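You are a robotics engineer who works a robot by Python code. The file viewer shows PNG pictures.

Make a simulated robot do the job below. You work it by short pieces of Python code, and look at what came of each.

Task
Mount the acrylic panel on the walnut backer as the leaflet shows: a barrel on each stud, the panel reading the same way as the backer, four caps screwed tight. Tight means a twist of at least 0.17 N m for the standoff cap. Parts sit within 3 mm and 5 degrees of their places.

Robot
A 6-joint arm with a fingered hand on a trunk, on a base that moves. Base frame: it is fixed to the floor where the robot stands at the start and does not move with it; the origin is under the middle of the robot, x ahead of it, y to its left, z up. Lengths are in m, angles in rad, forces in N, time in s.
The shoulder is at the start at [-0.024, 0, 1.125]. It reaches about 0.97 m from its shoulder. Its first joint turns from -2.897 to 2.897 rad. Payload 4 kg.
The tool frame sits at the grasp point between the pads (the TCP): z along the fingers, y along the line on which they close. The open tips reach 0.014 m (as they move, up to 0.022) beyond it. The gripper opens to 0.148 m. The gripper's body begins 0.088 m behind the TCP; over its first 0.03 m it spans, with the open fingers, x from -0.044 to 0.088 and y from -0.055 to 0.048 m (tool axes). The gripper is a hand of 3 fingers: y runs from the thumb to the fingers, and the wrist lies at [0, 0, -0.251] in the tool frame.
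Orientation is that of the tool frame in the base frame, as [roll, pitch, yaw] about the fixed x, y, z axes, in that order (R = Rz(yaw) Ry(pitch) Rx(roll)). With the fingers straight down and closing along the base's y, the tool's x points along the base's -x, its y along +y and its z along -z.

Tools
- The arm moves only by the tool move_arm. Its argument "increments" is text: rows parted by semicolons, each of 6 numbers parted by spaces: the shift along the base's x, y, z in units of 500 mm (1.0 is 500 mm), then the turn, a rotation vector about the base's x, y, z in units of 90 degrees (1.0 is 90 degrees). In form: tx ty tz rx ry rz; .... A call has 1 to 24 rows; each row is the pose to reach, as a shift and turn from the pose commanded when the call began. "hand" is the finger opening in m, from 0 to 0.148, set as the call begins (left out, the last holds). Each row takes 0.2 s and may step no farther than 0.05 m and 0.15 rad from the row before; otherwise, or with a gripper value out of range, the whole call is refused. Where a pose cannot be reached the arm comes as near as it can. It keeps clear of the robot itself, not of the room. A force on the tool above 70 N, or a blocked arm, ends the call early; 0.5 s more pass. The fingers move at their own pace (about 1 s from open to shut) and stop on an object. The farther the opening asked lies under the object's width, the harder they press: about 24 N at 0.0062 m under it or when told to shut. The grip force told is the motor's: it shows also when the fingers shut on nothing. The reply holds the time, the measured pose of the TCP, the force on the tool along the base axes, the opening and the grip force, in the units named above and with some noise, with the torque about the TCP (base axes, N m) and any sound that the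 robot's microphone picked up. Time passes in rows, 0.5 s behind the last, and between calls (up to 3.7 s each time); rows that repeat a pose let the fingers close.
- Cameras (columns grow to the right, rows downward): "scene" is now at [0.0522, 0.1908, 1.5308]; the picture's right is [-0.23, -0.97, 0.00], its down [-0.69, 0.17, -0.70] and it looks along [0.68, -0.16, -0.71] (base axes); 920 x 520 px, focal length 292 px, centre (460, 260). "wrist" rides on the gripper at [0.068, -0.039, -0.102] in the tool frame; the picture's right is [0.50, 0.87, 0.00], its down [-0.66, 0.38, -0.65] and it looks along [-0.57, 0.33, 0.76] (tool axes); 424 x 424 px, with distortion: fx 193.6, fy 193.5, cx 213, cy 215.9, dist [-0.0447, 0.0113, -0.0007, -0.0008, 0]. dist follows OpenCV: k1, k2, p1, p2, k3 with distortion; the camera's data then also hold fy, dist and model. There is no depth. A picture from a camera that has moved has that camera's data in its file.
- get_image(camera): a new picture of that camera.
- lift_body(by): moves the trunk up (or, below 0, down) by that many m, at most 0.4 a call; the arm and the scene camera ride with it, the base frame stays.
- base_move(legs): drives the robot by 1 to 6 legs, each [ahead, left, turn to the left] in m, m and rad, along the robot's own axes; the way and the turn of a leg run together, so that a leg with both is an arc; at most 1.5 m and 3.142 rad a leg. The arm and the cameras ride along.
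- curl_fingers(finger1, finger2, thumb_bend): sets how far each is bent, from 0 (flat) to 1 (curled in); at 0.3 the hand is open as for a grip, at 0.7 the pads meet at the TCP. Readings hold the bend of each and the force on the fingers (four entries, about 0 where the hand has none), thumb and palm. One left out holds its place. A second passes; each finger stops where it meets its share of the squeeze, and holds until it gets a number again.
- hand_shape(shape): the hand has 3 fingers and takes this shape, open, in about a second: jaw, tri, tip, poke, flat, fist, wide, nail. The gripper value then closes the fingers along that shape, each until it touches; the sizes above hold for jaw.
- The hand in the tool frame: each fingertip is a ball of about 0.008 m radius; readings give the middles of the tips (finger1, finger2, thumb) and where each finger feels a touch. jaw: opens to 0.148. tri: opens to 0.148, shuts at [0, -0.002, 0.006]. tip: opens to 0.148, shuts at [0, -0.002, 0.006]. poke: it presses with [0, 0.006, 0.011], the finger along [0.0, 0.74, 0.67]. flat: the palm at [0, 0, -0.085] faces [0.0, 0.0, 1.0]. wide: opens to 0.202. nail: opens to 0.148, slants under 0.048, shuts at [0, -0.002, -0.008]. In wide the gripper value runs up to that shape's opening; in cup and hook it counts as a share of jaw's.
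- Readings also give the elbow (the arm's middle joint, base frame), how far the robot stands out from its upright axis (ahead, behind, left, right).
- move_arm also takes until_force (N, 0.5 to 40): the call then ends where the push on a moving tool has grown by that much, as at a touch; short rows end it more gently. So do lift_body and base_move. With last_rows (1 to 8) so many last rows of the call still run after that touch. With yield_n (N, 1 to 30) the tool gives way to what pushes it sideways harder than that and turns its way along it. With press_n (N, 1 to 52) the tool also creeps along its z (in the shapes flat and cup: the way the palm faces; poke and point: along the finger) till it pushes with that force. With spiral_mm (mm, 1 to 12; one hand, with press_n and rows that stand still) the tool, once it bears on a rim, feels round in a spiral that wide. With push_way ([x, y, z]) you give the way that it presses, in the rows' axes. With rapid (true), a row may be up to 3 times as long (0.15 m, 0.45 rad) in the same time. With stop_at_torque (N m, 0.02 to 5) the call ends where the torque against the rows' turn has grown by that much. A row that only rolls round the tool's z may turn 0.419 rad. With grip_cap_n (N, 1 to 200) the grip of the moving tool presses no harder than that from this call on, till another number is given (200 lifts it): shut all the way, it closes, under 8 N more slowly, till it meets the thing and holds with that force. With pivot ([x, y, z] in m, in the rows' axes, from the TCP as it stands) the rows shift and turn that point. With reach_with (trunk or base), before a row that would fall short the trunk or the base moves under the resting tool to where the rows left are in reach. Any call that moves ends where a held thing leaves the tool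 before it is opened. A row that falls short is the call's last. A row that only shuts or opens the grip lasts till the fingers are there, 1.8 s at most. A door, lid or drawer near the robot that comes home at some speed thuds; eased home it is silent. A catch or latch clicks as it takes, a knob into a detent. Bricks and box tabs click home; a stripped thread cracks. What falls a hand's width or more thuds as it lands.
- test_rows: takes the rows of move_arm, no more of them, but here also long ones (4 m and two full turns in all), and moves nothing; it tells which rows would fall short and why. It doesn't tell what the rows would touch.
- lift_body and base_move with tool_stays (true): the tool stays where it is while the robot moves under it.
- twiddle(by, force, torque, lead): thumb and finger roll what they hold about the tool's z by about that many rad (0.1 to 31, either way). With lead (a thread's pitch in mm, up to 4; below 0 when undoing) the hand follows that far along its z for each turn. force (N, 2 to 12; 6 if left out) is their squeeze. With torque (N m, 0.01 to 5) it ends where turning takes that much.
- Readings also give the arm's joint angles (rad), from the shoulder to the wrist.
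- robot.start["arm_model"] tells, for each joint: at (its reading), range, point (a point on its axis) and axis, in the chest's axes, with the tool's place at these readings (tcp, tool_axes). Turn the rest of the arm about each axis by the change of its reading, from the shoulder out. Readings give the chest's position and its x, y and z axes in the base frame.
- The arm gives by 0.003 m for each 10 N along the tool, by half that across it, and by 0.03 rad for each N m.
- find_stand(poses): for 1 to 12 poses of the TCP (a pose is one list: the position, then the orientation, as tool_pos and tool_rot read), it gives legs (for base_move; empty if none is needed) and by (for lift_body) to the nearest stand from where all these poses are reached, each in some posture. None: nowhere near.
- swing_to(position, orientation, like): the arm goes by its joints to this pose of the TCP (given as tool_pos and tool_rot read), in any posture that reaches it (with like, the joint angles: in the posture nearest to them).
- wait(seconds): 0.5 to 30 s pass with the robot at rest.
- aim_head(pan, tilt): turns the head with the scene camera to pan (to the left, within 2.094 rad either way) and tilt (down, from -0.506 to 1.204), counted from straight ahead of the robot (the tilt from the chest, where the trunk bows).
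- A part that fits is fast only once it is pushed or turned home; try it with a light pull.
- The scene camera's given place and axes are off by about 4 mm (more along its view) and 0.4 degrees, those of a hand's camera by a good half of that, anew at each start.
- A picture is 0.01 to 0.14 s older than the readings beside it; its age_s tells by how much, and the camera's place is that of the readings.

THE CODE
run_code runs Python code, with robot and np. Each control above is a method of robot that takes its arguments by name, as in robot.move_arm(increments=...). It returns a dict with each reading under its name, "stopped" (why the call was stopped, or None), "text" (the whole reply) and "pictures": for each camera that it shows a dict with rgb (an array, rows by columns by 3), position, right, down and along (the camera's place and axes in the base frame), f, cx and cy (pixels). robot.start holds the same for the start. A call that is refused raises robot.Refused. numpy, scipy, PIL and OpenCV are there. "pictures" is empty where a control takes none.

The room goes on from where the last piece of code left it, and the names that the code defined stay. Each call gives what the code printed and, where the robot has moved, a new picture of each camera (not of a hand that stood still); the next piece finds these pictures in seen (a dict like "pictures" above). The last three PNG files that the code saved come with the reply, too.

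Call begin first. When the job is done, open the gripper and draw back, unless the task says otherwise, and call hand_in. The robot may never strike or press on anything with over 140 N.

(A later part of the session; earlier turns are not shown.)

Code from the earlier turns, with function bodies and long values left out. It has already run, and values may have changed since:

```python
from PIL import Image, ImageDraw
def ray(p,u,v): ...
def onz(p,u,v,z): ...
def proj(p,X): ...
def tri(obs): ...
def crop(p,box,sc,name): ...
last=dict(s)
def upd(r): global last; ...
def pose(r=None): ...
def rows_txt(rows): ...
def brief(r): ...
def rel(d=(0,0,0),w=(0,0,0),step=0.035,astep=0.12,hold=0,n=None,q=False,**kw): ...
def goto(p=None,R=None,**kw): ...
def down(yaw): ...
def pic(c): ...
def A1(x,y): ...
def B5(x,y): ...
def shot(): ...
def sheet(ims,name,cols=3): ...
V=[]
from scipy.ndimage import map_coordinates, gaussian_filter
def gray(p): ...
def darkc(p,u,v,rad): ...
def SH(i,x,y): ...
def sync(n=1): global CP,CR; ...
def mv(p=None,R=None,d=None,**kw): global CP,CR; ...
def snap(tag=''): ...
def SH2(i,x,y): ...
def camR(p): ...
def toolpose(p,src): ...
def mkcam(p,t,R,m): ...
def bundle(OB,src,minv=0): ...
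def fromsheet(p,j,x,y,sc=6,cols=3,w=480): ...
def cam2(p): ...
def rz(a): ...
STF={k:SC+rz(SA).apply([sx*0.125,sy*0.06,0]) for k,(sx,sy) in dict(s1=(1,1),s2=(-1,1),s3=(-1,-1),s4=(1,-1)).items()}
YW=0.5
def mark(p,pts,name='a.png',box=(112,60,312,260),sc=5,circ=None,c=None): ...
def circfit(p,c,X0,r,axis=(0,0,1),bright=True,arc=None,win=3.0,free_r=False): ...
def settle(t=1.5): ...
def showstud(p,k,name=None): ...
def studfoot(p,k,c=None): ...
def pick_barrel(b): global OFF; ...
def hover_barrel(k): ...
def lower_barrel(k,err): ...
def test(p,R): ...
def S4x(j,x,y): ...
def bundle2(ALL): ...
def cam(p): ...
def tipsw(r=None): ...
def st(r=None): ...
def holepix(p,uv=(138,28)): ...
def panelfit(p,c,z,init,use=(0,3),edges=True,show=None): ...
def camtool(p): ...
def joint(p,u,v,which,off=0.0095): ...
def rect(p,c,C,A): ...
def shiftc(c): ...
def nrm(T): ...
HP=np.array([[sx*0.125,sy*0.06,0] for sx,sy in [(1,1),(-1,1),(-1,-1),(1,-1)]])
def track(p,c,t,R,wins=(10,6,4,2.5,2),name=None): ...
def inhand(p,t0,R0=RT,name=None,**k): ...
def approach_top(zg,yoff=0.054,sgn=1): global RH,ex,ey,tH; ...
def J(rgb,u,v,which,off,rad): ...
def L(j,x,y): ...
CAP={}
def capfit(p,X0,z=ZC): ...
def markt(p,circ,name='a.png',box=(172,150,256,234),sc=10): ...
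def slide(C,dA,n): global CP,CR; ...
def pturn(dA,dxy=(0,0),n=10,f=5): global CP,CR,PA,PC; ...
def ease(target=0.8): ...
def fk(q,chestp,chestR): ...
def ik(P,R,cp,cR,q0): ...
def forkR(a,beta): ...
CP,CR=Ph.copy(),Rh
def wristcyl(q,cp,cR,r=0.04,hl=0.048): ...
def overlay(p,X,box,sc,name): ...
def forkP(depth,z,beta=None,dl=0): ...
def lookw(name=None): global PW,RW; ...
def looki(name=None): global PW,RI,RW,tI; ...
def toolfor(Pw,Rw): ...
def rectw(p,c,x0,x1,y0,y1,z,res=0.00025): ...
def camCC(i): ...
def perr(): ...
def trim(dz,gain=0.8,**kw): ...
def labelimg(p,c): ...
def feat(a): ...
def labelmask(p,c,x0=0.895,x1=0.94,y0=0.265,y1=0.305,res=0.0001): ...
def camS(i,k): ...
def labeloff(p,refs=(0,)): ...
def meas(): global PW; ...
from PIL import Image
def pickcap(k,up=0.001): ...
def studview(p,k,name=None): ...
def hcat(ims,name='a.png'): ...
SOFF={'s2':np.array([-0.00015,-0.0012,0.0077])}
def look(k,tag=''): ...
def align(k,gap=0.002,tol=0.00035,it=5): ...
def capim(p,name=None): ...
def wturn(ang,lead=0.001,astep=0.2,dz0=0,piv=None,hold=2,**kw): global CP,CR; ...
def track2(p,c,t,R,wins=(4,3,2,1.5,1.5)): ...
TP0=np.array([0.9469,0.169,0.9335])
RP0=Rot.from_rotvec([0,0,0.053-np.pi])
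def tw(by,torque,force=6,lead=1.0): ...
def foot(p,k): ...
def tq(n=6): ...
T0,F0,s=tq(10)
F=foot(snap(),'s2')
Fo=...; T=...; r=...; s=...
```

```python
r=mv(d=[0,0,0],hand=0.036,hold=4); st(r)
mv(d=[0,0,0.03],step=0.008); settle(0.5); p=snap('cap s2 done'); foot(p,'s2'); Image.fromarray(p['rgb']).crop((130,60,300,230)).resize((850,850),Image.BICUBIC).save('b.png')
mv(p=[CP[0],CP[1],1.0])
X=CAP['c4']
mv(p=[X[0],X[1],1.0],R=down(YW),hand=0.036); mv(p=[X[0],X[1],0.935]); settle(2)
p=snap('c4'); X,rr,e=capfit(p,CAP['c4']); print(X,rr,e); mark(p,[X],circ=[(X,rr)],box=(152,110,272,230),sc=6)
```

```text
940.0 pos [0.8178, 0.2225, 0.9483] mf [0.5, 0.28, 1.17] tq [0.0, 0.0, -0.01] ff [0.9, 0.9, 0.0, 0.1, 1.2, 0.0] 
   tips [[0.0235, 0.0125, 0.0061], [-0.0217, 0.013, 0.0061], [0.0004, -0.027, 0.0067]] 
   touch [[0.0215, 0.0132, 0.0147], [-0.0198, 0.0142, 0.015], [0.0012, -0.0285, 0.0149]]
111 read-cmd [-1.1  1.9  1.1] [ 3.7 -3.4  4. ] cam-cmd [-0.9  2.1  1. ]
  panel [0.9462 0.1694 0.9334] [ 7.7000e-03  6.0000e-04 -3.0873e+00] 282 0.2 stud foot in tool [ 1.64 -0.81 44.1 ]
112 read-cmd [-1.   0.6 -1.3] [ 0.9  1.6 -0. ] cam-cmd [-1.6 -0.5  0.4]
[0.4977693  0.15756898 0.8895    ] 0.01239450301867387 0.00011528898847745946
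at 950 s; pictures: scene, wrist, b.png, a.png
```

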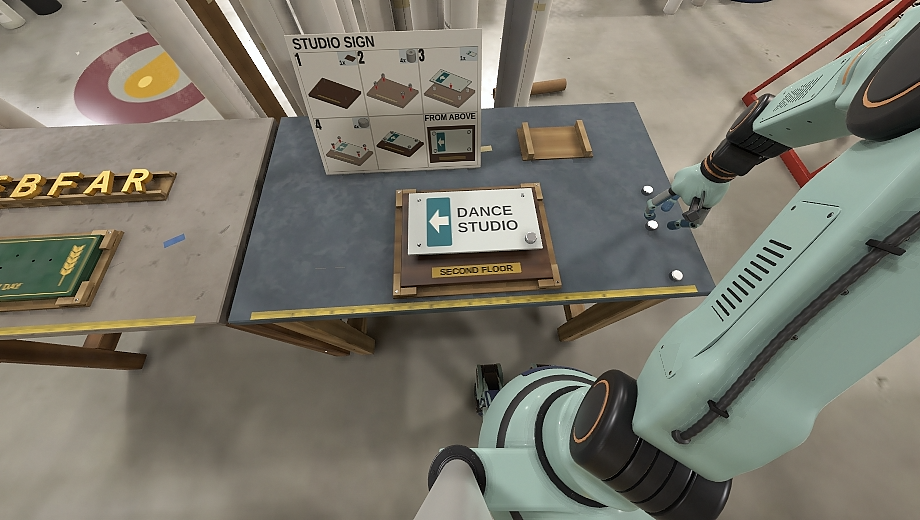

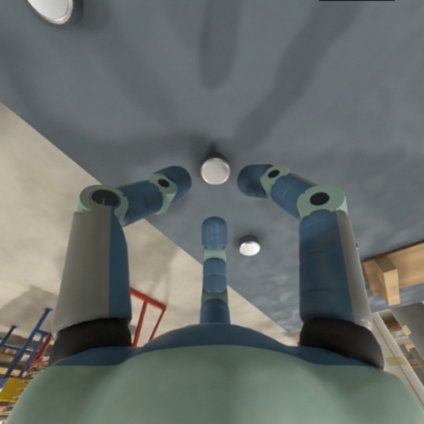

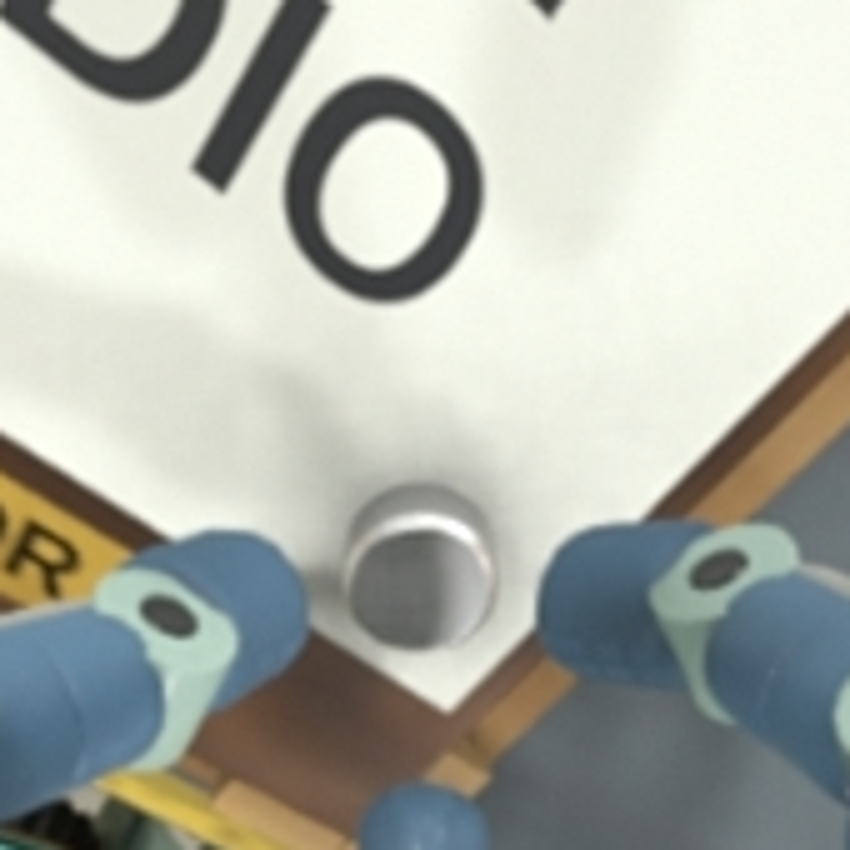

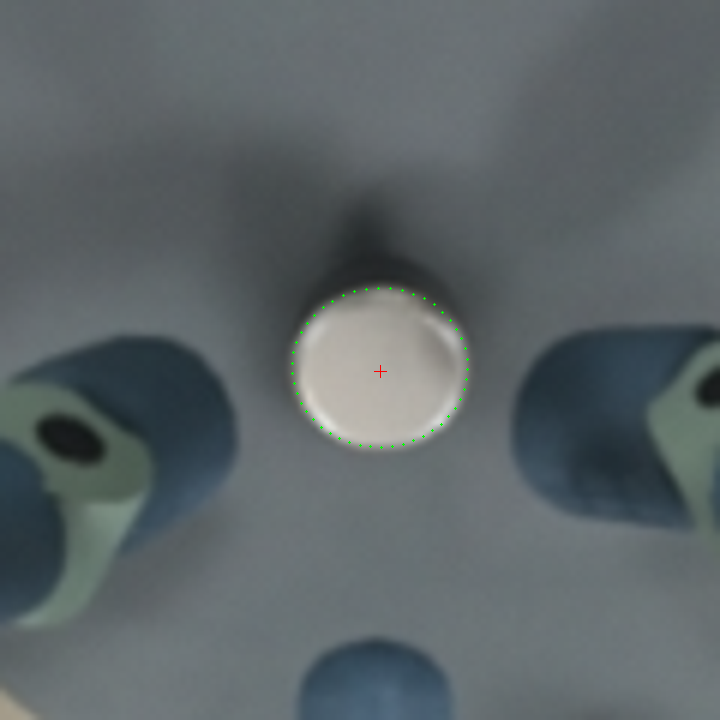

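```python
CAP['c4']=X
pickcap('c4',up=0.0008)
r=mv(d=[0,0,0.024],step=0.008,hold=2); st(r)
p=snap('c4 held'); imh=capim(p)
assert min(np.array(last['finger forces'])[[0,1,4]])>2
mv(p=[CP[0],CP[1],1.0],step=0.02)
def studview(p,k,name=None):
    c=cam(p); t,R,n,e=track2(p,c,TP0,RP0)
    Hs=t+R.apply(HP); H=Hs[np.argmin(np.linalg.norm(Hs[:,:2]-STF[k][:2],axis=1))]
    v=H-c['position']; v[2]=0; v/=np.linalg.norm(v); lat=np.array([-v[1],v[0],0])
    xs=np.arange(-0.009,0.00901,0.00005); zs=np.arange(0.016,-0.010,-0.00005)
    Pw=H+xs[None,:,None]*lat+zs[:,None,None]*np.array([0,0,1.])
    uv=proj(c,Pw.reshape(-1,3)); im=np.stack([map_coordinates(p['rgb'][...,i].astype(float),[uv[:,1],uv[:,0]],order=3) for i in range(3)],-1).reshape(len(zs),len(xs),3)
    I=Image.fromarray(np.clip(im,0,255).astype('uint8')); d=ImageDraw.Draw(I)
    for x in (-0.003,0,0.003):
        for z in np.arange(-0.004,0.0121,0.002):
            u=(x+0.009)/0.00005;w=(0.016-z)/0.00005; d.ellipse([u-1,w-1,u+1,w+1],fill='red' if abs(z)>1e-6 else 'blue')
    d.text((3,3),'%s lat %.2f %.2f'%(k,lat[0],lat[1]),fill='blue')
    print(k,'panel',t.round(4),round(R.as_rotvec()[2]+np.pi,4),n,round(e,2),'hole',H.round(4),'lat',lat.round(2))
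    return I,H,lat,im
def twoviews(k,yaws):
    S=STF[k]; ims=[]
    for j,yw in enumerate(yaws):
        R_=down(yw); off=R_.apply([0.068,-0.039,0]); off/=np.linalg.norm(off)
        P=[S[0]-off[0]*0.022,S[1]-off[1]*0.022,0.972]
        if j==0: mv(p=[P[0],P[1],1.0],R=R_,step=0.03)
        mv(p=P,R=R_,step=0.015); settle(2 if j==0 else 1)
        p=snap(k+' v'); ims.append(studview(p,k)[0]); ims.append(capim(p))
    return ims
ims=twoviews('s4',(0.5,2.07)); hcat([ims[0],ims[2],ims[1],ims[3]]); st()
```

```text
113 read-cmd [-0.6  0.5 -0.8] [ 0.9  1.6 -0. ] cam-cmd [-0.8  0.8 -0.2]
cap [0.49807249 0.15634125 0.8895    ] 0.01163220713013605 7.517549772566648e-05 tool [0.49700015 0.15803614 0.90754076]
{'t': 955.6, 'tool_pos': [0.4986, 0.1569, 0.8957], 'tool_rot': [-3.14, 0.001, 0.5], 'wrist_force': [-0.5, -0.7, 0.4], 'wrist_torque': [0.0, -0.03, 0.02], 'finger_gap': 0.0351, 'gripper_force': 0.2, 'stopped': "stopped in row 8: the force on the tool changed by as much as was asked; the commanded pose now lies on the row's line, as far along as the tool got"}
   ['touch: [[0.0221, 0.0123, 0.0143], -, -]', "joints allow a turn about the tool's z of: [4.189, -1.745]", "stopped in row 8: the force on the tool changed by as much as was asked; the commanded pose now lies on the row's line, as far along as the tool got"]
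955.6 pos [0.4986, 0.1569, 0.8957] mf None tq [0.0, -0.03, 0.02] ff [0.4, 0.0, 0.1, 0.0, 0.0, 0.0] 
   tips [[0.0235, 0.0125, 0.0061], [-0.0237, 0.0126, 0.0063], [0.0001, -0.0252, 0.0055]] 
   touch [[0.0221, 0.0123, 0.0143], None, None]
956.6 pos [0.4981, 0.1576, 0.896] mf [-0.33, -0.25, 0.03] tq [0.0, 0.02, -0.01] ff [0.1, 0.0, 0.0, 0.0, 0.0, 0.0] 
   tips [[0.0235, 0.0125, 0.0061], [-0.0237, 0.0126, 0.0063], [0.0001, -0.0252, 0.0055]] 
   touch None
{'t': 958.4, 'tool_pos': [0.4981, 0.1575, 0.8958], 'tool_rot': [-3.14, 0.001, 0.5], 'wrist_force': [0.2, 0.2, 0.3], 'wrist_torque': [0.03, -0.04, 0.01], 'finger_gap': 0.0206, 'gripper_force': 7.6, 'stopped': None}
   ['mean force: [-0.01, -0.01, 0.49]', 'touch: [[0.0113, 0.0077, 0.0056], [-0.0111, 0.0059, 0.0061], [0.0007, -0.0119, 0.006]]', "joints allow a turn about the tool's z of: [4.189, -1.745]"]
958.4 pos [0.4981, 0.1575, 0.8958] mf [-0.01, -0.01, 0.49] tq [0.03, -0.04, 0.01] ff [7.9, 7.3, 0.0, 0.0, 7.5, 0.0] 
   tips [[0.0159, 0.0091, 0.0061], [-0.0154, 0.0093, 0.005], [0.0, -0.0175, 0.0057]] 
   touch [[0.0113, 0.0077, 0.0056], [-0.0111, 0.0059, 0.0061], [0.0007, -0.0119, 0.006]]
959.5 pos [0.4996, 0.1576, 0.9202] mf [0.14, -0.15, -0.94] tq [-0.01, 0.01, -0.01] ff [8.0, 7.3, 0.0, 0.1, 7.6, 0.0] 
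   tips [[0.0159, 0.0091, 0.0061], [-0.0154, 0.0093, 0.005], [0.0, -0.0175, 0.0057]] 
   touch [[0.0107, 0.0068, 0.0057], [-0.0115, 0.0064, 0.0061], [0.0016, -0.0119, 0.0059]]
114 read-cmd [ 1.   0.7 -0.5] [0. 0. 0.] cam-cmd [ 1.6 -0.2 -0.3]
115 read-cmd [ 1.5  0.6 -0.8] [-0.  -1.2 -0. ] cam-cmd [ 1.1  0.7 -1.1]
s4 panel [0.9468 0.1675 0.9335] 0.0507 186 0.1 hole [1.0746 0.1139 0.9329] lat [ 0.86 -0.51  0.  ]
116 read-cmd [-0.3 -0.5 -1.2] [ 1.   2.4 -4. ] cam-cmd [ 1.3 -1.8  0.2]
s4 panel [0.9466 0.1681 0.934 ] 0.0511 173 0.1 hole [1.0745 0.1145 0.9334] lat [0.52 0.85 0.  ]
973.7 pos [1.0931, 0.1037, 0.9708] mf [0.01, -0.23, -0.34] tq [-0.02, 0.03, -0.01] ff [7.2, 6.7, 0.0, 0.0, 7.1, 0.0] 
   tips [[0.0161, 0.0087, 0.0065], [-0.0157, 0.0085, 0.0066], [0.0, -0.0175, 0.0057]] 
   touch [[0.0114, 0.0062, 0.0061], [-0.0108, 0.0057, 0.0063], [0.0006, -0.0123, 0.0057]]
at 974 s; pictures: scene, wrist, a.png
```

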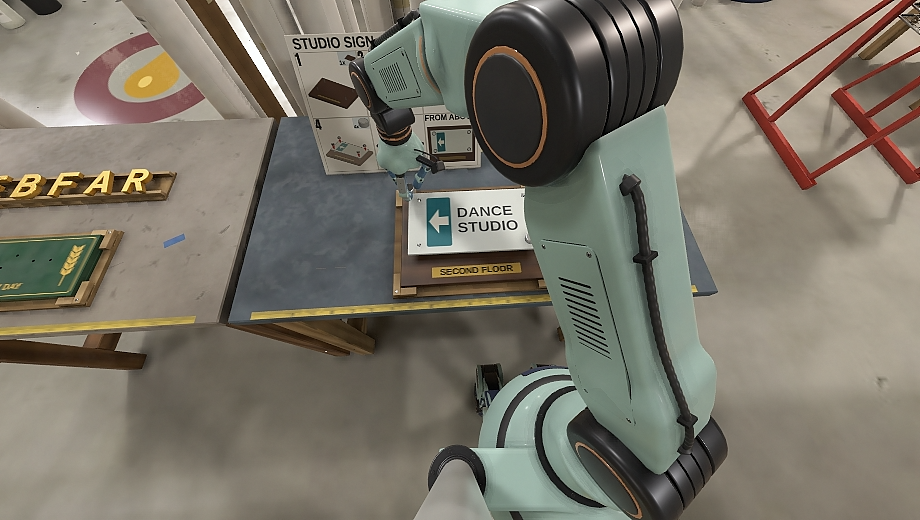

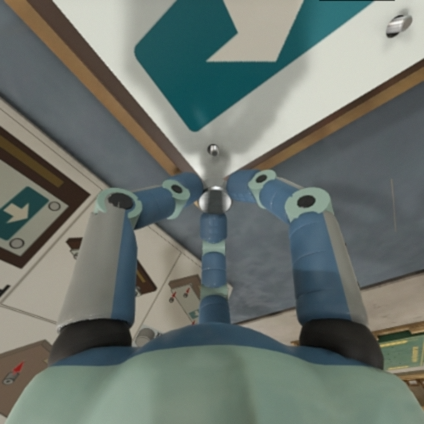

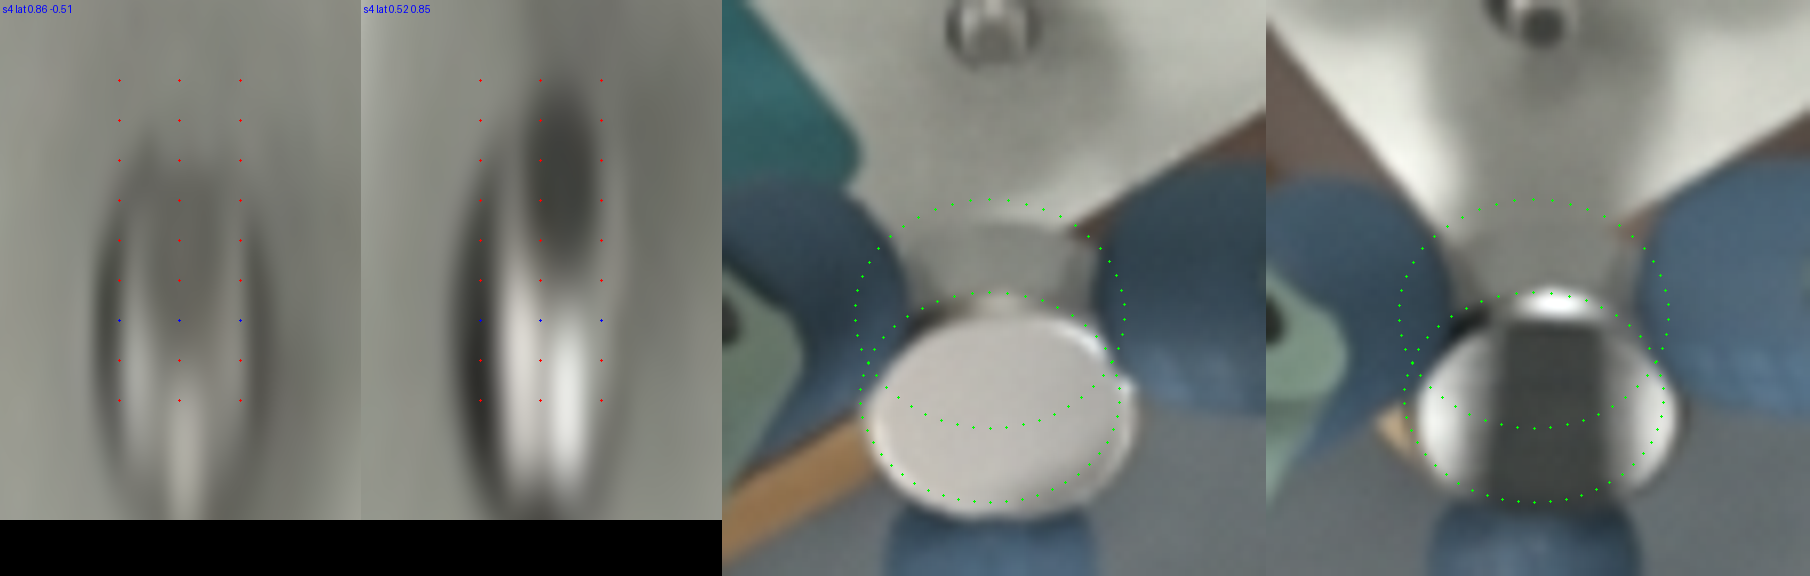

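```python
SOFF['s4']=np.array([0.0008,0.00075,0.0075])
CT=np.array([0.0001,0.0005,0.0151])
def look(k,tag=''):
    p=snap(k+tag); c=cam(p); t,R,n,e=track2(p,c,TP0,RP0); tt,TR=toolpose(p,'avg')
    Hs=t+R.apply(HP); H=Hs[np.argmin(np.linalg.norm(Hs[:,:2]-STF[k][:2],axis=1))]
    Sx=H+SOFF[k]; C=tt+TR.apply(CT); err=Sx-C
    print('  stud-cap mm',(err*1000).round(2),'panel',t.round(4),R.as_euler('xyz').round(4),n,round(e,2))
    return err,p,H
def align(k,gap=0.002,tol=0.0004,it=6):
    for i in range(it):
        err,p,H=look(k)
        d=err+[0,0,gap]
        if np.linalg.norm(d[:2])<tol and abs(d[2])<0.001: return err
        mv(d=d*[0.8,0.8,1],step=0.003,hold=1); settle(0.7)
    return look(k)[0]
def goover(k,Y=2.07):
    Rw=down(Y); tgt=np.array([STF[k][0],STF[k][1],0.9407+0.004])-Rw.apply(CT)
    mv(p=[tgt[0],tgt[1],0.972],R=Rw,step=0.01); mv(p=tgt,step=0.004); settle(1)
    return align(k)
err=goover('s4')
assert np.linalg.norm(err[:2])<0.0007
r=mv(d=[0,0,-0.0068],step=0.0005,until_force=2.0); st(r)
err,p,H=look('s4'); st()
hcat([capim(V[-2]),capim(V[-1])])
```

```text
117 read-cmd [-0.  -1.8 -1.8] [ 1.   2.4 -4. ] cam-cmd [ 1.5 -1.7 -0.2]
  stud-cap mm [ 0.12  0.83 -2.02] panel [0.9468 0.1675 0.9345] [-1.0000e-03 -2.9000e-03 -3.0898e+00] 220 0.2
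118 read-cmd [-0.4 -0.8 -2.1] [ 1.   2.4 -4. ] cam-cmd [ 1.5  0.5 -1.9]
  stud-cap mm [ 0.13 -0.16 -1.91] panel [0.9468 0.1687 0.9337] [-1.0000e-03 -2.8000e-03 -3.0893e+00] 223 0.2
982.0 pos [1.0747, 0.1164, 0.9521] mf None tq [-0.01, -0.01, -0.01] ff [7.5, 6.7, 0.0, 0.0, 6.8, 0.1] 
   tips [[0.0161, 0.0087, 0.0065], [-0.0162, 0.0094, 0.005], [0.0001, -0.0175, 0.0049]] 
   touch [[0.0112, 0.0056, 0.0056], [-0.0107, 0.0057, 0.0053], [0.0005, -0.012, 0.0058]]
119 read-cmd [ 0.3  0.3 -1. ] [ 1.9  2.8 -4. ] cam-cmd [ 0.7 -0.6 -1.1]
  stud-cap mm [ 0.83 -0.58  3.19] panel [0.9473 0.1683 0.9332] [-0.0031 -0.005  -3.0886] 221 0.19
982.5 pos [1.0747, 0.1164, 0.952] mf [0.04, -0.54, -0.11] tq [0.0, 0.02, 0.02] ff [7.5, 6.4, 0.1, 0.0, 6.8, 0.1] 
   tips [[0.0161, 0.0087, 0.0065], [-0.0162, 0.0094, 0.005], [0.0001, -0.0175, 0.0049]] 
   touch [[0.0113, 0.006, 0.0062], [-0.0111, 0.0072, 0.0048], [0.0014, -0.0119, 0.0051]]
at 983 s; pictures: scene, wrist, a.png
```

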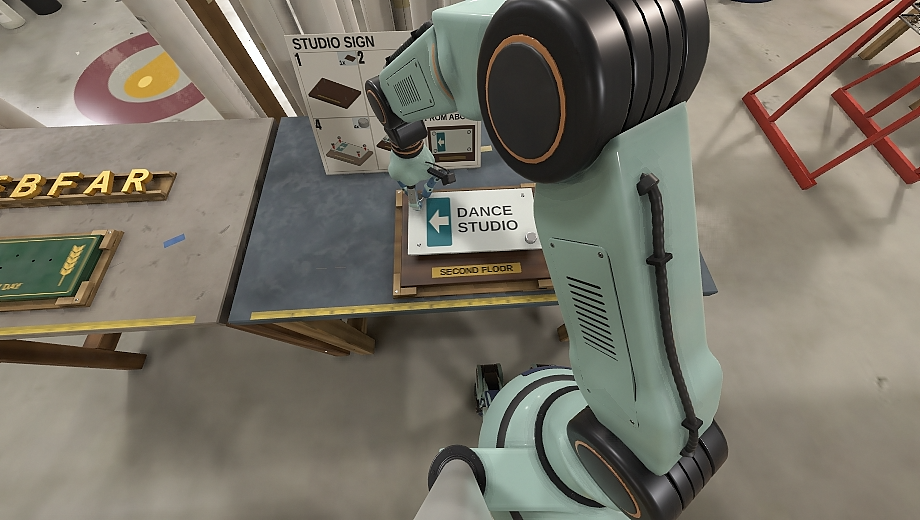

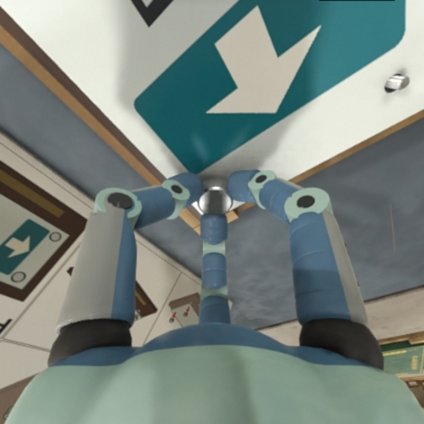

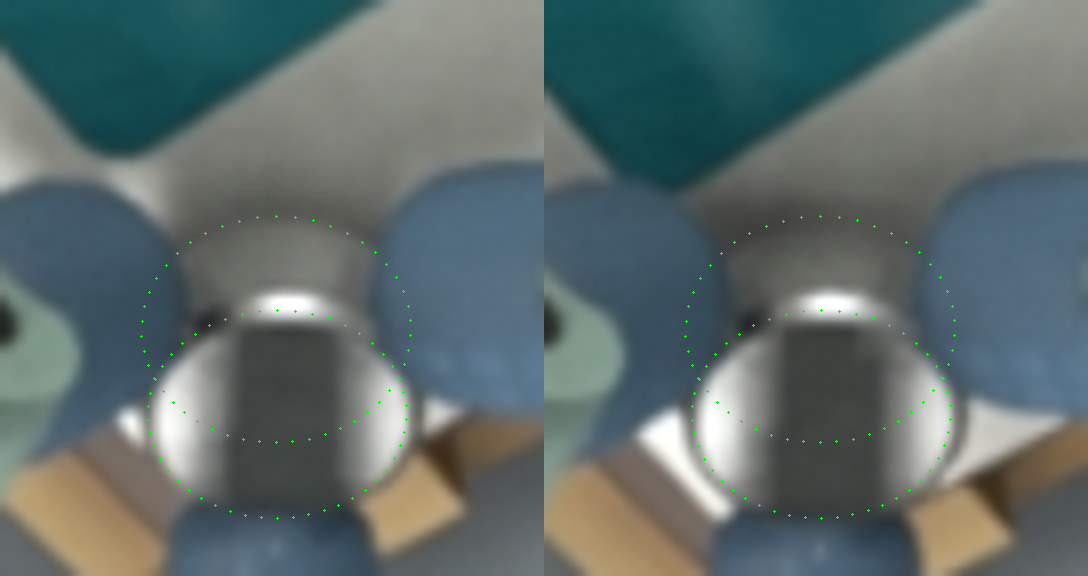

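```python
r=mv(d=[0.0004,-0.0002,-0.0025],step=0.0005,until_force=1.8); st(r)
err,p,H=look('s4'); st()
hcat([capim(V[-2]),capim(V[-1])])
```

```text
{'t': 983.7, 'tool_pos': [1.0748, 0.1143, 0.9513], 'tool_rot': [-3.14, -0.002, 2.066], 'wrist_force': [0.9, -0.6, 0.0], 'wrist_torque': [-0.01, 0.0, 0.01], 'finger_gap': 0.0207, 'gripper_force': 8.6, 'stopped': "stopped in row 3: the force on the tool changed by as much as was asked; the commanded pose now lies on the row's line, as far along as the tool got"}
   ['touch: [[0.0114, 0.0062, 0.0048], [-0.011, 0.0067, 0.0044], [-0.0006, -0.0112, 0.0056]]', "joints allow a turn about the tool's z of: [4.363, -1.571]", "stopped in row 3: the force on the tool changed by as much as was asked; the commanded pose now lies on the row's line, as far along as the tool got"]
983.7 pos [1.0748, 0.1143, 0.9513] mf None tq [-0.01, 0.0, 0.01] ff [7.1, 6.2, 0.0, 0.0, 6.7, 0.1] 
   tips [[0.0155, 0.0089, 0.0059], [-0.0162, 0.0094, 0.005], [0.0002, -0.0171, 0.0058]] 
   touch [[0.0114, 0.0062, 0.0048], [-0.011, 0.0067, 0.0044], [-0.0006, -0.0112, 0.0056]]
120 read-cmd [ 0.  -0.1  0.1] [0. 0. 0.] cam-cmd [0.5 1.2 0.8]
  stud-cap mm [ 0.91 -0.5   3.98] panel [0.9477 0.1675 0.9339] [-0.0032 -0.0052 -3.0894] 220 0.2
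984.2 pos [1.0748, 0.1142, 0.9514] mf [-0.7, -0.2, 0.55] tq [0.0, 0.04, 0.04] ff [7.6, 6.2, 0.0, 0.0, 6.8, 0.0] 
   tips [[0.0154, 0.0091, 0.0069], [-0.0163, 0.0086, 0.0054], [0.0002, -0.0171, 0.0058]] 
   touch [[0.0105, 0.0066, 0.0066], [-0.0113, 0.0065, 0.0059], [-0.0006, -0.0117, 0.0056]]
at 984 s; pictures: scene, wrist, a.png
```

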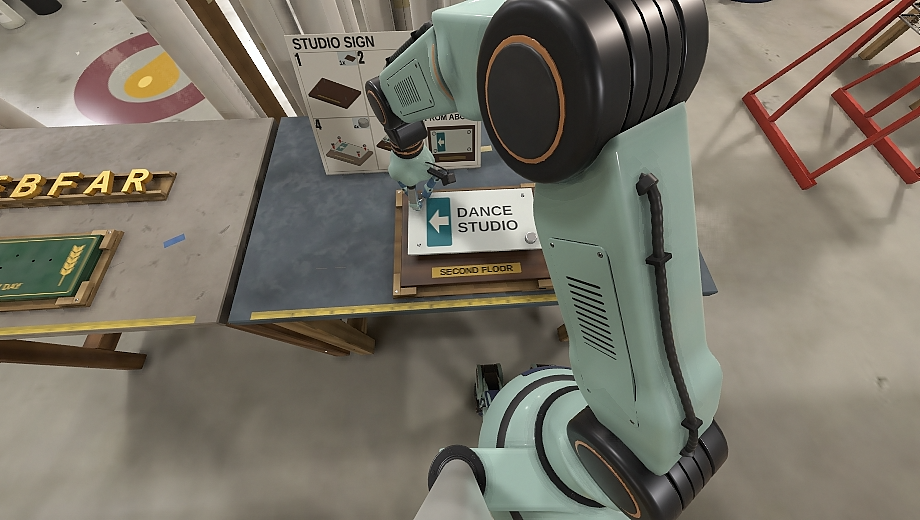

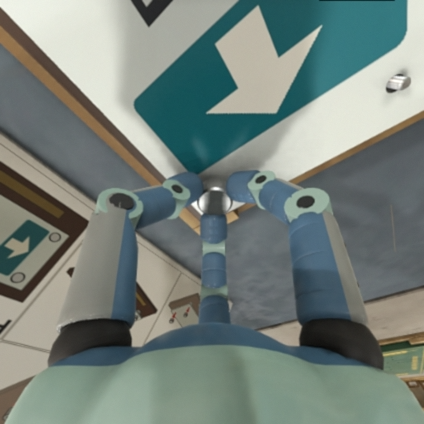

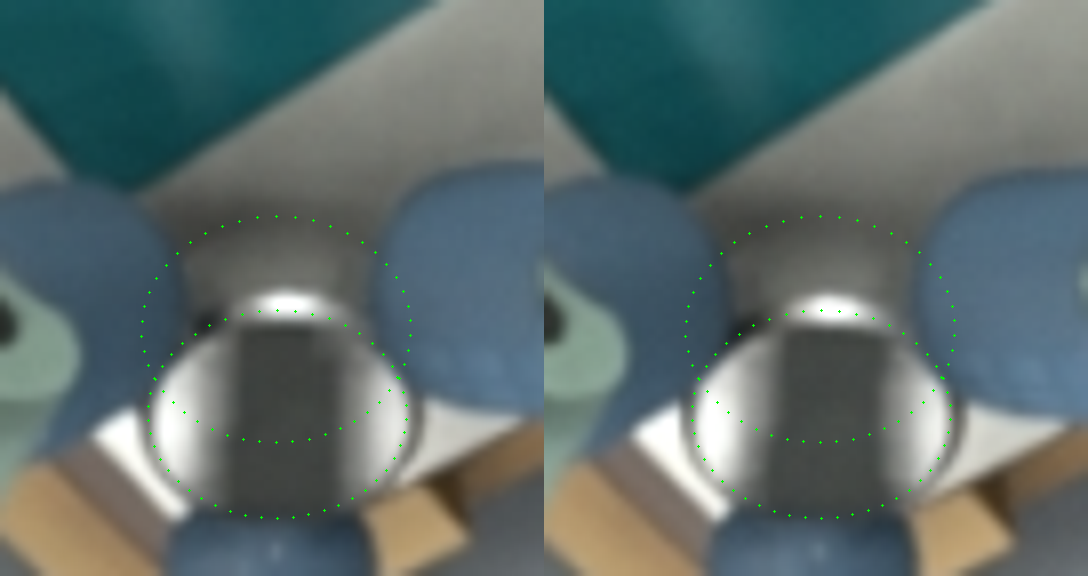

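```python
mv(d=[0,0,-0.0006],hold=2); st()
r=wturn(1.6,stop_at_torque=0.12)
r=mv(d=[0,0,0.002],step=0.0005,until_force=2.0,hold=0); settle(0.7); st()
F=foot(snap(),'s4'); capim(V[-1],'a.png')
```

```text
984.9 pos [1.0747, 0.1142, 0.9513] mf [-0.42, -0.49, 0.26] tq [-0.02, -0.02, -0.03] ff [7.6, 6.3, 0.1, 0.1, 7.2, 0.1] 
   tips [[0.015, 0.0089, 0.0059], [-0.0163, 0.0086, 0.0054], [0.0002, -0.0171, 0.0058]] 
   touch [[0.0102, 0.0058, 0.0047], [-0.0106, 0.0069, 0.0066], [0.0007, -0.0112, 0.0061]]
987.0 [1.0747, 0.116, 0.9503] [3.14, 0.003, 0.467] F [2.2, 0.5, 3.3] [2.19, -0.48, 2.27] tq [0.02, -0.01, 0.05] ff [8.2, 6.9, 0.1, 0.1, 6.8, 0.0] ["joints allow a turn about the tool's z of: [2.793, -3.142]"]
{'t': 988.2, 'tool_pos': [1.0757, 0.117, 0.9507], 'tool_rot': [-3.141, 0.001, 0.472], 'wrist_force': [0.9, 0.1, 1.1], 'wrist_torque': [0.02, -0.02, 0.01], 'finger_gap': 0.0203, 'gripper_force': 7.9, 'stopped': "stopped in row 3: the force on the tool changed by as much as was asked; the commanded pose now lies on the row's line, as far along as the tool got"}
   ['touch: [[0.0107, 0.0063, 0.0055], [-0.0113, 0.0058, 0.0048], [0.0, -0.0112, 0.0062]]', "joints allow a turn about the tool's z of: [2.793, -3.142]", "stopped in row 3: the force on the tool changed by as much as was asked; the commanded pose now lies on the row's line, as far along as the tool got"]
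988.9 pos [1.0758, 0.117, 0.9508] mf [0.91, 0.09, 0.43] tq [0.01, -0.02, 0.01] ff [7.3, 6.6, 0.0, 0.1, 7.1, 0.0] 
   tips [[0.0156, 0.0084, 0.0065], [-0.0154, 0.0085, 0.0054], [0.0002, -0.0171, 0.0058]] 
   touch [[0.011, 0.0061, 0.0058], [-0.0107, 0.0062, 0.0064], [-0.0004, -0.011, 0.0055]]
121 read-cmd [0.2 0.  0. ] [0. 0. 0.] cam-cmd [-0.4  0.2 -0.2]
  panel [0.947  0.1685 0.933 ] [-3.30e-03 -2.10e-03 -3.09e+00] 163 0.1 stud foot in tool [-0.38  1.09 18.03]
at 989 s; pictures: scene, wrist, a.png
```

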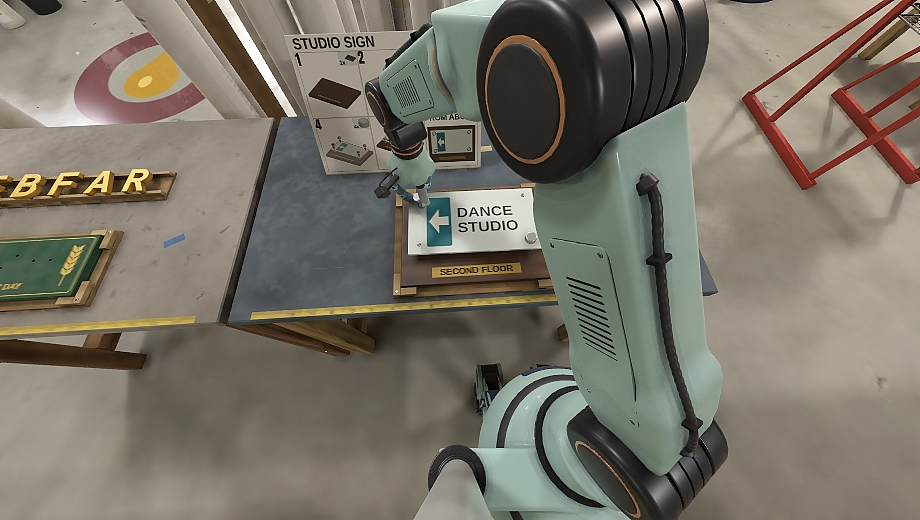

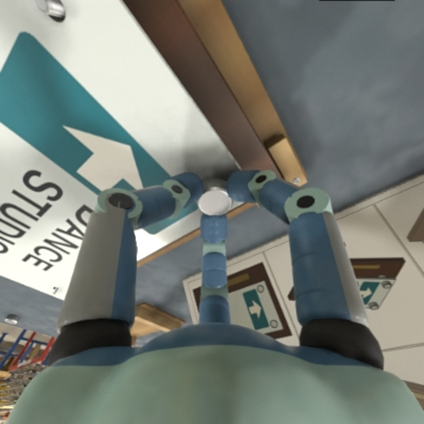

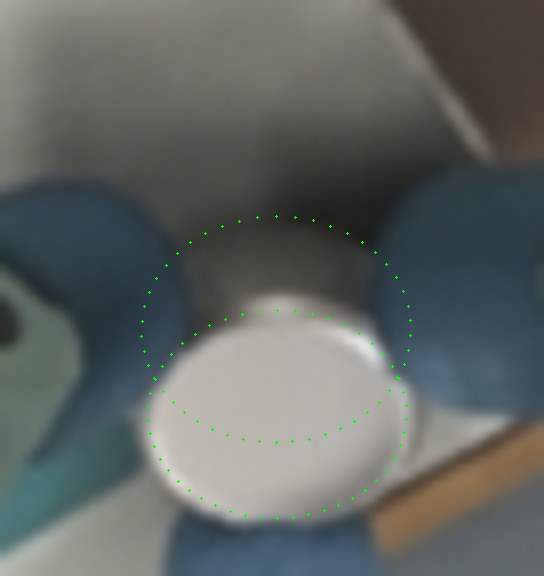

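```python
def centre(k,z,tol=0.0005,it=3):
    for i in range(it):
        F=foot(snap(),k); d=F-[0,0,z]
        if np.linalg.norm(d[:2])<tol and abs(d[2])<0.0004: break
        mv(d=CR.apply(d*[0.8,0.8,1]),hold=1); settle(0.5)
    return F
mv(d=[0,0,0],hand=0.034,grip_cap_n=200,hold=4); mv(d=[0,0,0.001],R=down(2.07),hold=1); settle(0.5)
centre('s4',0.0188); im0=capim(V[-1])
r=tw(31,0.12); sync(); F=foot(snap(),'s4'); hcat([im0,capim(V[-1])])
```

```text
122 read-cmd [-0.8 -0.3  2. ] [ 1.2 -2.3 -5. ] cam-cmd [-1.8  0.7  1.9]
  panel [0.9465 0.1685 0.9351] [-2.4000e-03 -3.8000e-03 -3.0893e+00] 221 0.2 stud foot in tool [-1.49 -0.07 19.2 ]
123 read-cmd [-0.8 -1.1  1.1] [ 1.2 -2.3 -5. ] cam-cmd [-0.1 -0.1  1.1]
  panel [0.9469 0.1687 0.9348] [-2.7000e-03 -3.9000e-03 -3.0905e+00] 214 0.2 stud foot in tool [7.100e-01 1.000e-02 1.819e+01]
124 read-cmd [-0.8 -1.3  1.1] [ 1.2 -2.3 -5. ] cam-cmd [ 0.3 -1.8  1.2]
  panel [0.947  0.1681 0.934 ] [-0.0032 -0.0041 -3.0898] 216 0.2 stud foot in tool [ 0.66  0.06 19.78]
t: 1060.5 | tool_pos: [1.0765, 0.1156, 0.9478] | tool_rot: [-3.129, -0.001, -1.958] | wrist_force: [-0.6, -0.4, 1.7] | mean force: [-0.13, -0.05, 0.0] | wrist_torque: [0.0, 0.04, -0.05] | finger_gap: 0.0285 | gripper_force: 0.1 | finger forces: [0.3, 0.0, 0.1, 0.1, 0.2, 0.0] | fingers rolled: 19.722 | strokes: 7
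125 read-cmd [0. 0. 0.] [-0. -0.  0.] cam-cmd [-0.7 -0.1 -0.3]
  panel [0.9469 0.168  0.9334] [ 4.6000e-03  9.0000e-04 -3.0886e+00] 204 0.1 stud foot in tool [ 0.39  0.37 13.9 ]
at 1062 s; pictures: scene, wrist, a.png
```

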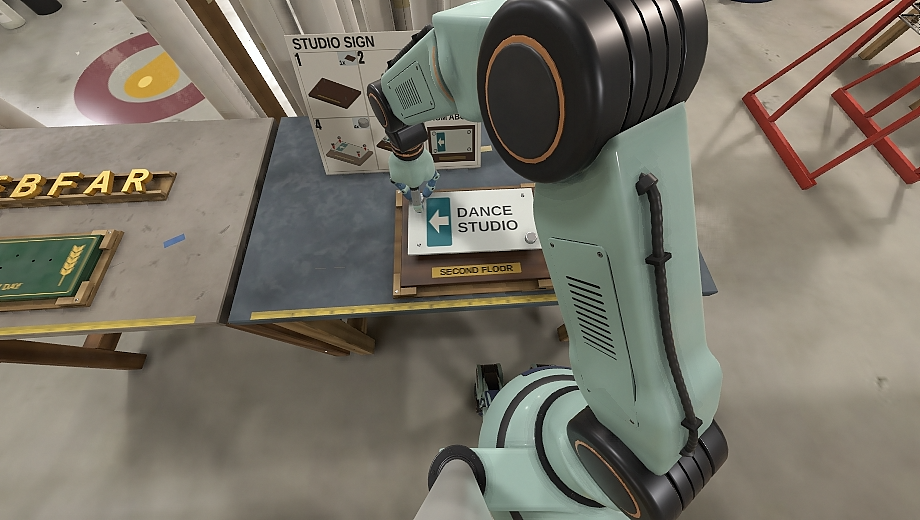

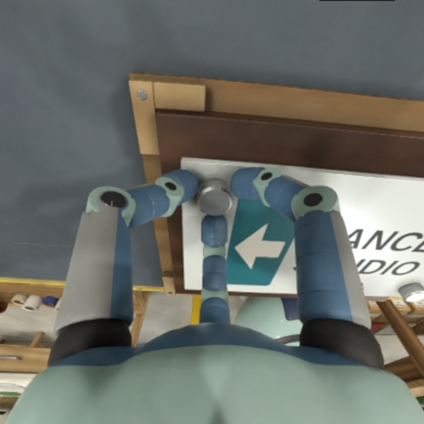

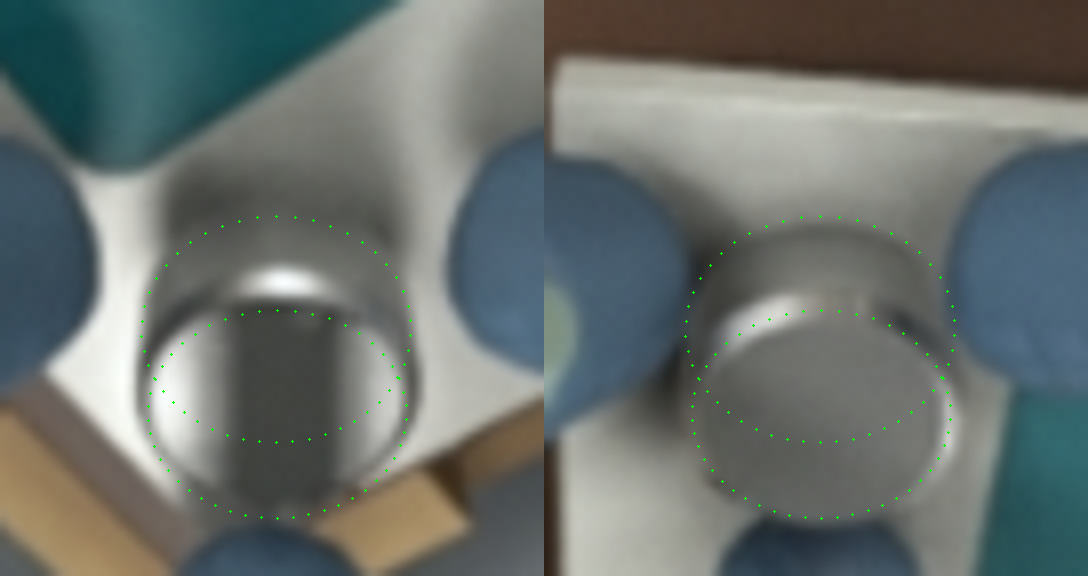

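```python
def yawto(y,hand=0.034):
    """turn the open hand back by the joint's own way (no wrap)"""
    global CP,CR
    y0=CR.as_euler('xyz')[2]
    n=max(1,int(np.ceil(abs(y-y0)/0.12)))
    for a in np.linspace(y0,y,int(np.ceil(n/20))+1)[1:]:
        r=mv(R=down(a),hand=hand)
    return r
def stroke(k,ang,grip=12,thr=0.11):
    r=mv(d=[0,0,0],hand=0,grip_cap_n=grip,hold=4); print(' grip',r['finger_gap'],r['finger forces'],r.get('mean force'))
    y0=CR.as_euler('xyz')[2]
    r=wturn(ang,piv=np.zeros(3),astep=0.16,stop_at_torque=thr)
    done=(y0-CR.as_euler('xyz')[2]); T,Fo,s=tq(3); print(' turned',round(done,2),'tq',(T-T0).round(3),Fo.round(2))
    mv(d=[0,0,0],hand=0.034,grip_cap_n=200,hold=3)
    return r
mv(d=[0,0,0.003],hand=0.034,hold=2); yawto(2.6); settle(0.5)
centre('s4',0.0158)
r=stroke('s4',3.2)
F=foot(snap(),'s4'); capim(V[-1],'a.png')
```

```text
126 read-cmd [ 0.4  0.  -0.7] [ 0.8 -1.7 -1. ] cam-cmd [ 0.3 -1.  -0.5]
  panel [0.9472 0.168  0.9334] [-1.8000e-03  3.4000e-03 -3.0886e+00] 214 0.19 stud foot in tool [ 1.07 -0.39 16.53]
127 read-cmd [-0.7 -1.4 -1.6] [ 0.8 -1.7 -1. ] cam-cmd [-1.4 -0.3 -1.6]
  panel [0.9465 0.1679 0.9334] [-1.100e-03  1.000e-03 -3.089e+00] 209 0.2 stud foot in tool [-0.24  0.41 15.06]
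128 read-cmd [-0.5 -0.4 -1.6] [ 0.8 -1.7 -1. ] cam-cmd [-1.7 -0.3 -0.1]
  panel [0.9467 0.1686 0.9337] [ 7.0000e-04  2.2000e-03 -3.0885e+00] 221 0.2 stud foot in tool [-0.23  0.44 15.94]
 grip 0.0217 [6.7, 6.2, 0.1, 0.0, 8.5, 0.1] [-0.58, -0.62, 0.23]
1081.5 [1.0741, 0.1168, 0.9499] [-3.14, 0.003, -0.595] F [2.1, 1.9, 0.2] [2.04, 1.13, 0.01] tq [0.02, 0.0, 0.03] ff [11.2, 9.4, 0.0, 0.1, 11.6, 0.0] ["joints allow a turn about the tool's z of: [1.745, -4.189]"]
 turned 3.2 tq [-0.004 -0.039  0.04 ] [ 2.44  1.33 -0.02]
129 read-cmd [-0.7  0.6 -0.2] [3.  1.6 5. ] cam-cmd [-0.7  0.9  0.1]
  panel [0.9468 0.168  0.934 ] [-1.0000e-04  1.6000e-03 -3.0908e+00] 532 0.1 stud foot in tool [ 1.05  0.97 15.95]
at 1085 s; pictures: scene, wrist, a.png
```

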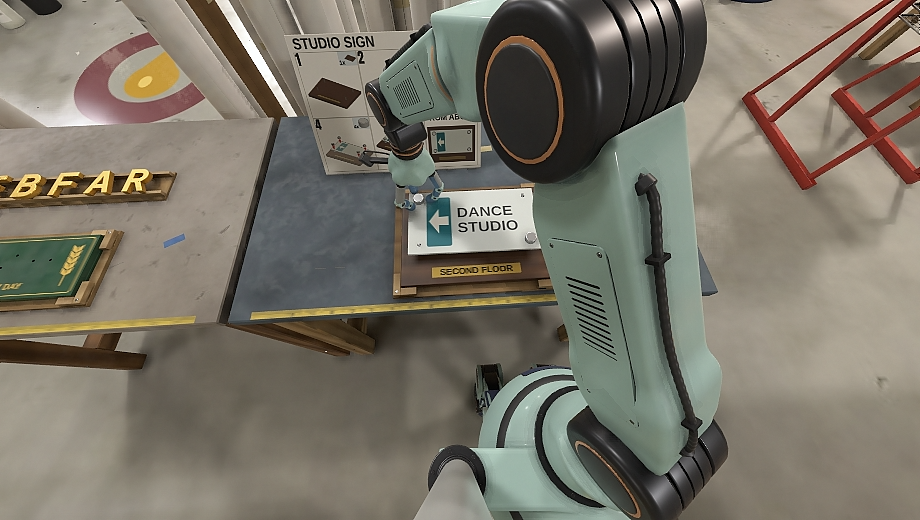

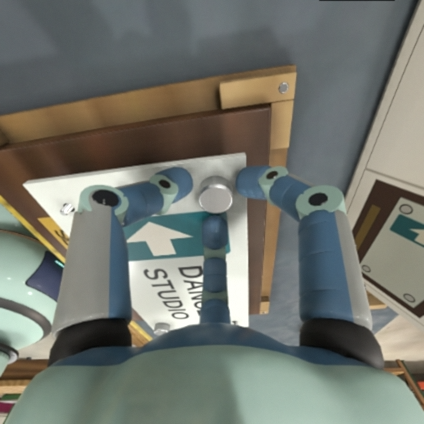

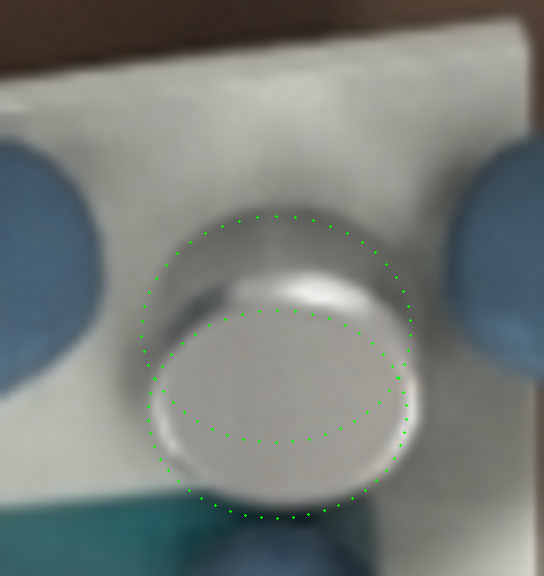

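```python
mv(d=[0,0,0.001]); yawto(2.6); settle(0.5)
centre('s4',0.0154,it=2)
r=stroke('s4',3.2)
F=foot(snap(),'s4'); capim(V[-1],'a.png')
```

```text
130 read-cmd [-2.   0.8 -0.5] [ 2.6 -2.7  0. ] cam-cmd [ 0.1  0.6 -0.3]
  panel [0.9467 0.1687 0.9326] [-5.0000e-04  5.8000e-03 -3.0888e+00] 222 0.19 stud foot in tool [-0.74 -0.6  17.57]
131 read-cmd [-0.8  1.  -0.2] [ 2.6 -2.7  0. ] cam-cmd [-1.3 -0.3 -0.8]
  panel [0.9469 0.1685 0.9333] [-6.000e-04  2.100e-03 -3.089e+00] 215 0.2 stud foot in tool [-0.2   0.24 15.12]
 grip 0.0211 [6.8, 6.5, 0.0, 0.0, 5.8, 0.0] [0.02, 0.53, -0.09]
stopped in row 12: the torque grew by the amount asked; the commanded pose is now the measured one
1100.1 [1.0749, 0.1154, 0.9477] [3.141, 0.004, 0.777] F [-0.2, 0.9, 0.7] None tq [0.04, 0.02, 0.12] ff [10.2, 10.1, 0.0, 0.1, 9.5, 0.0] ["joints allow a turn about the tool's z of: [3.142, -2.793]"]
 turned 1.82 tq [-0.017 -0.003  0.126] [ 0.63  1.18 -0.05]
132 read-cmd [-0.3 -0.2  0.3] [-1.4  0.  -3. ] cam-cmd [0.6 0.7 0.8]
  panel [0.9463 0.1683 0.934 ] [-6.8000e-03 -2.4000e-03 -3.0928e+00] 147 0.19 stud foot in tool [-0.25  0.1  14.97]
at 1104 s; pictures: scene, wrist, a.png
```

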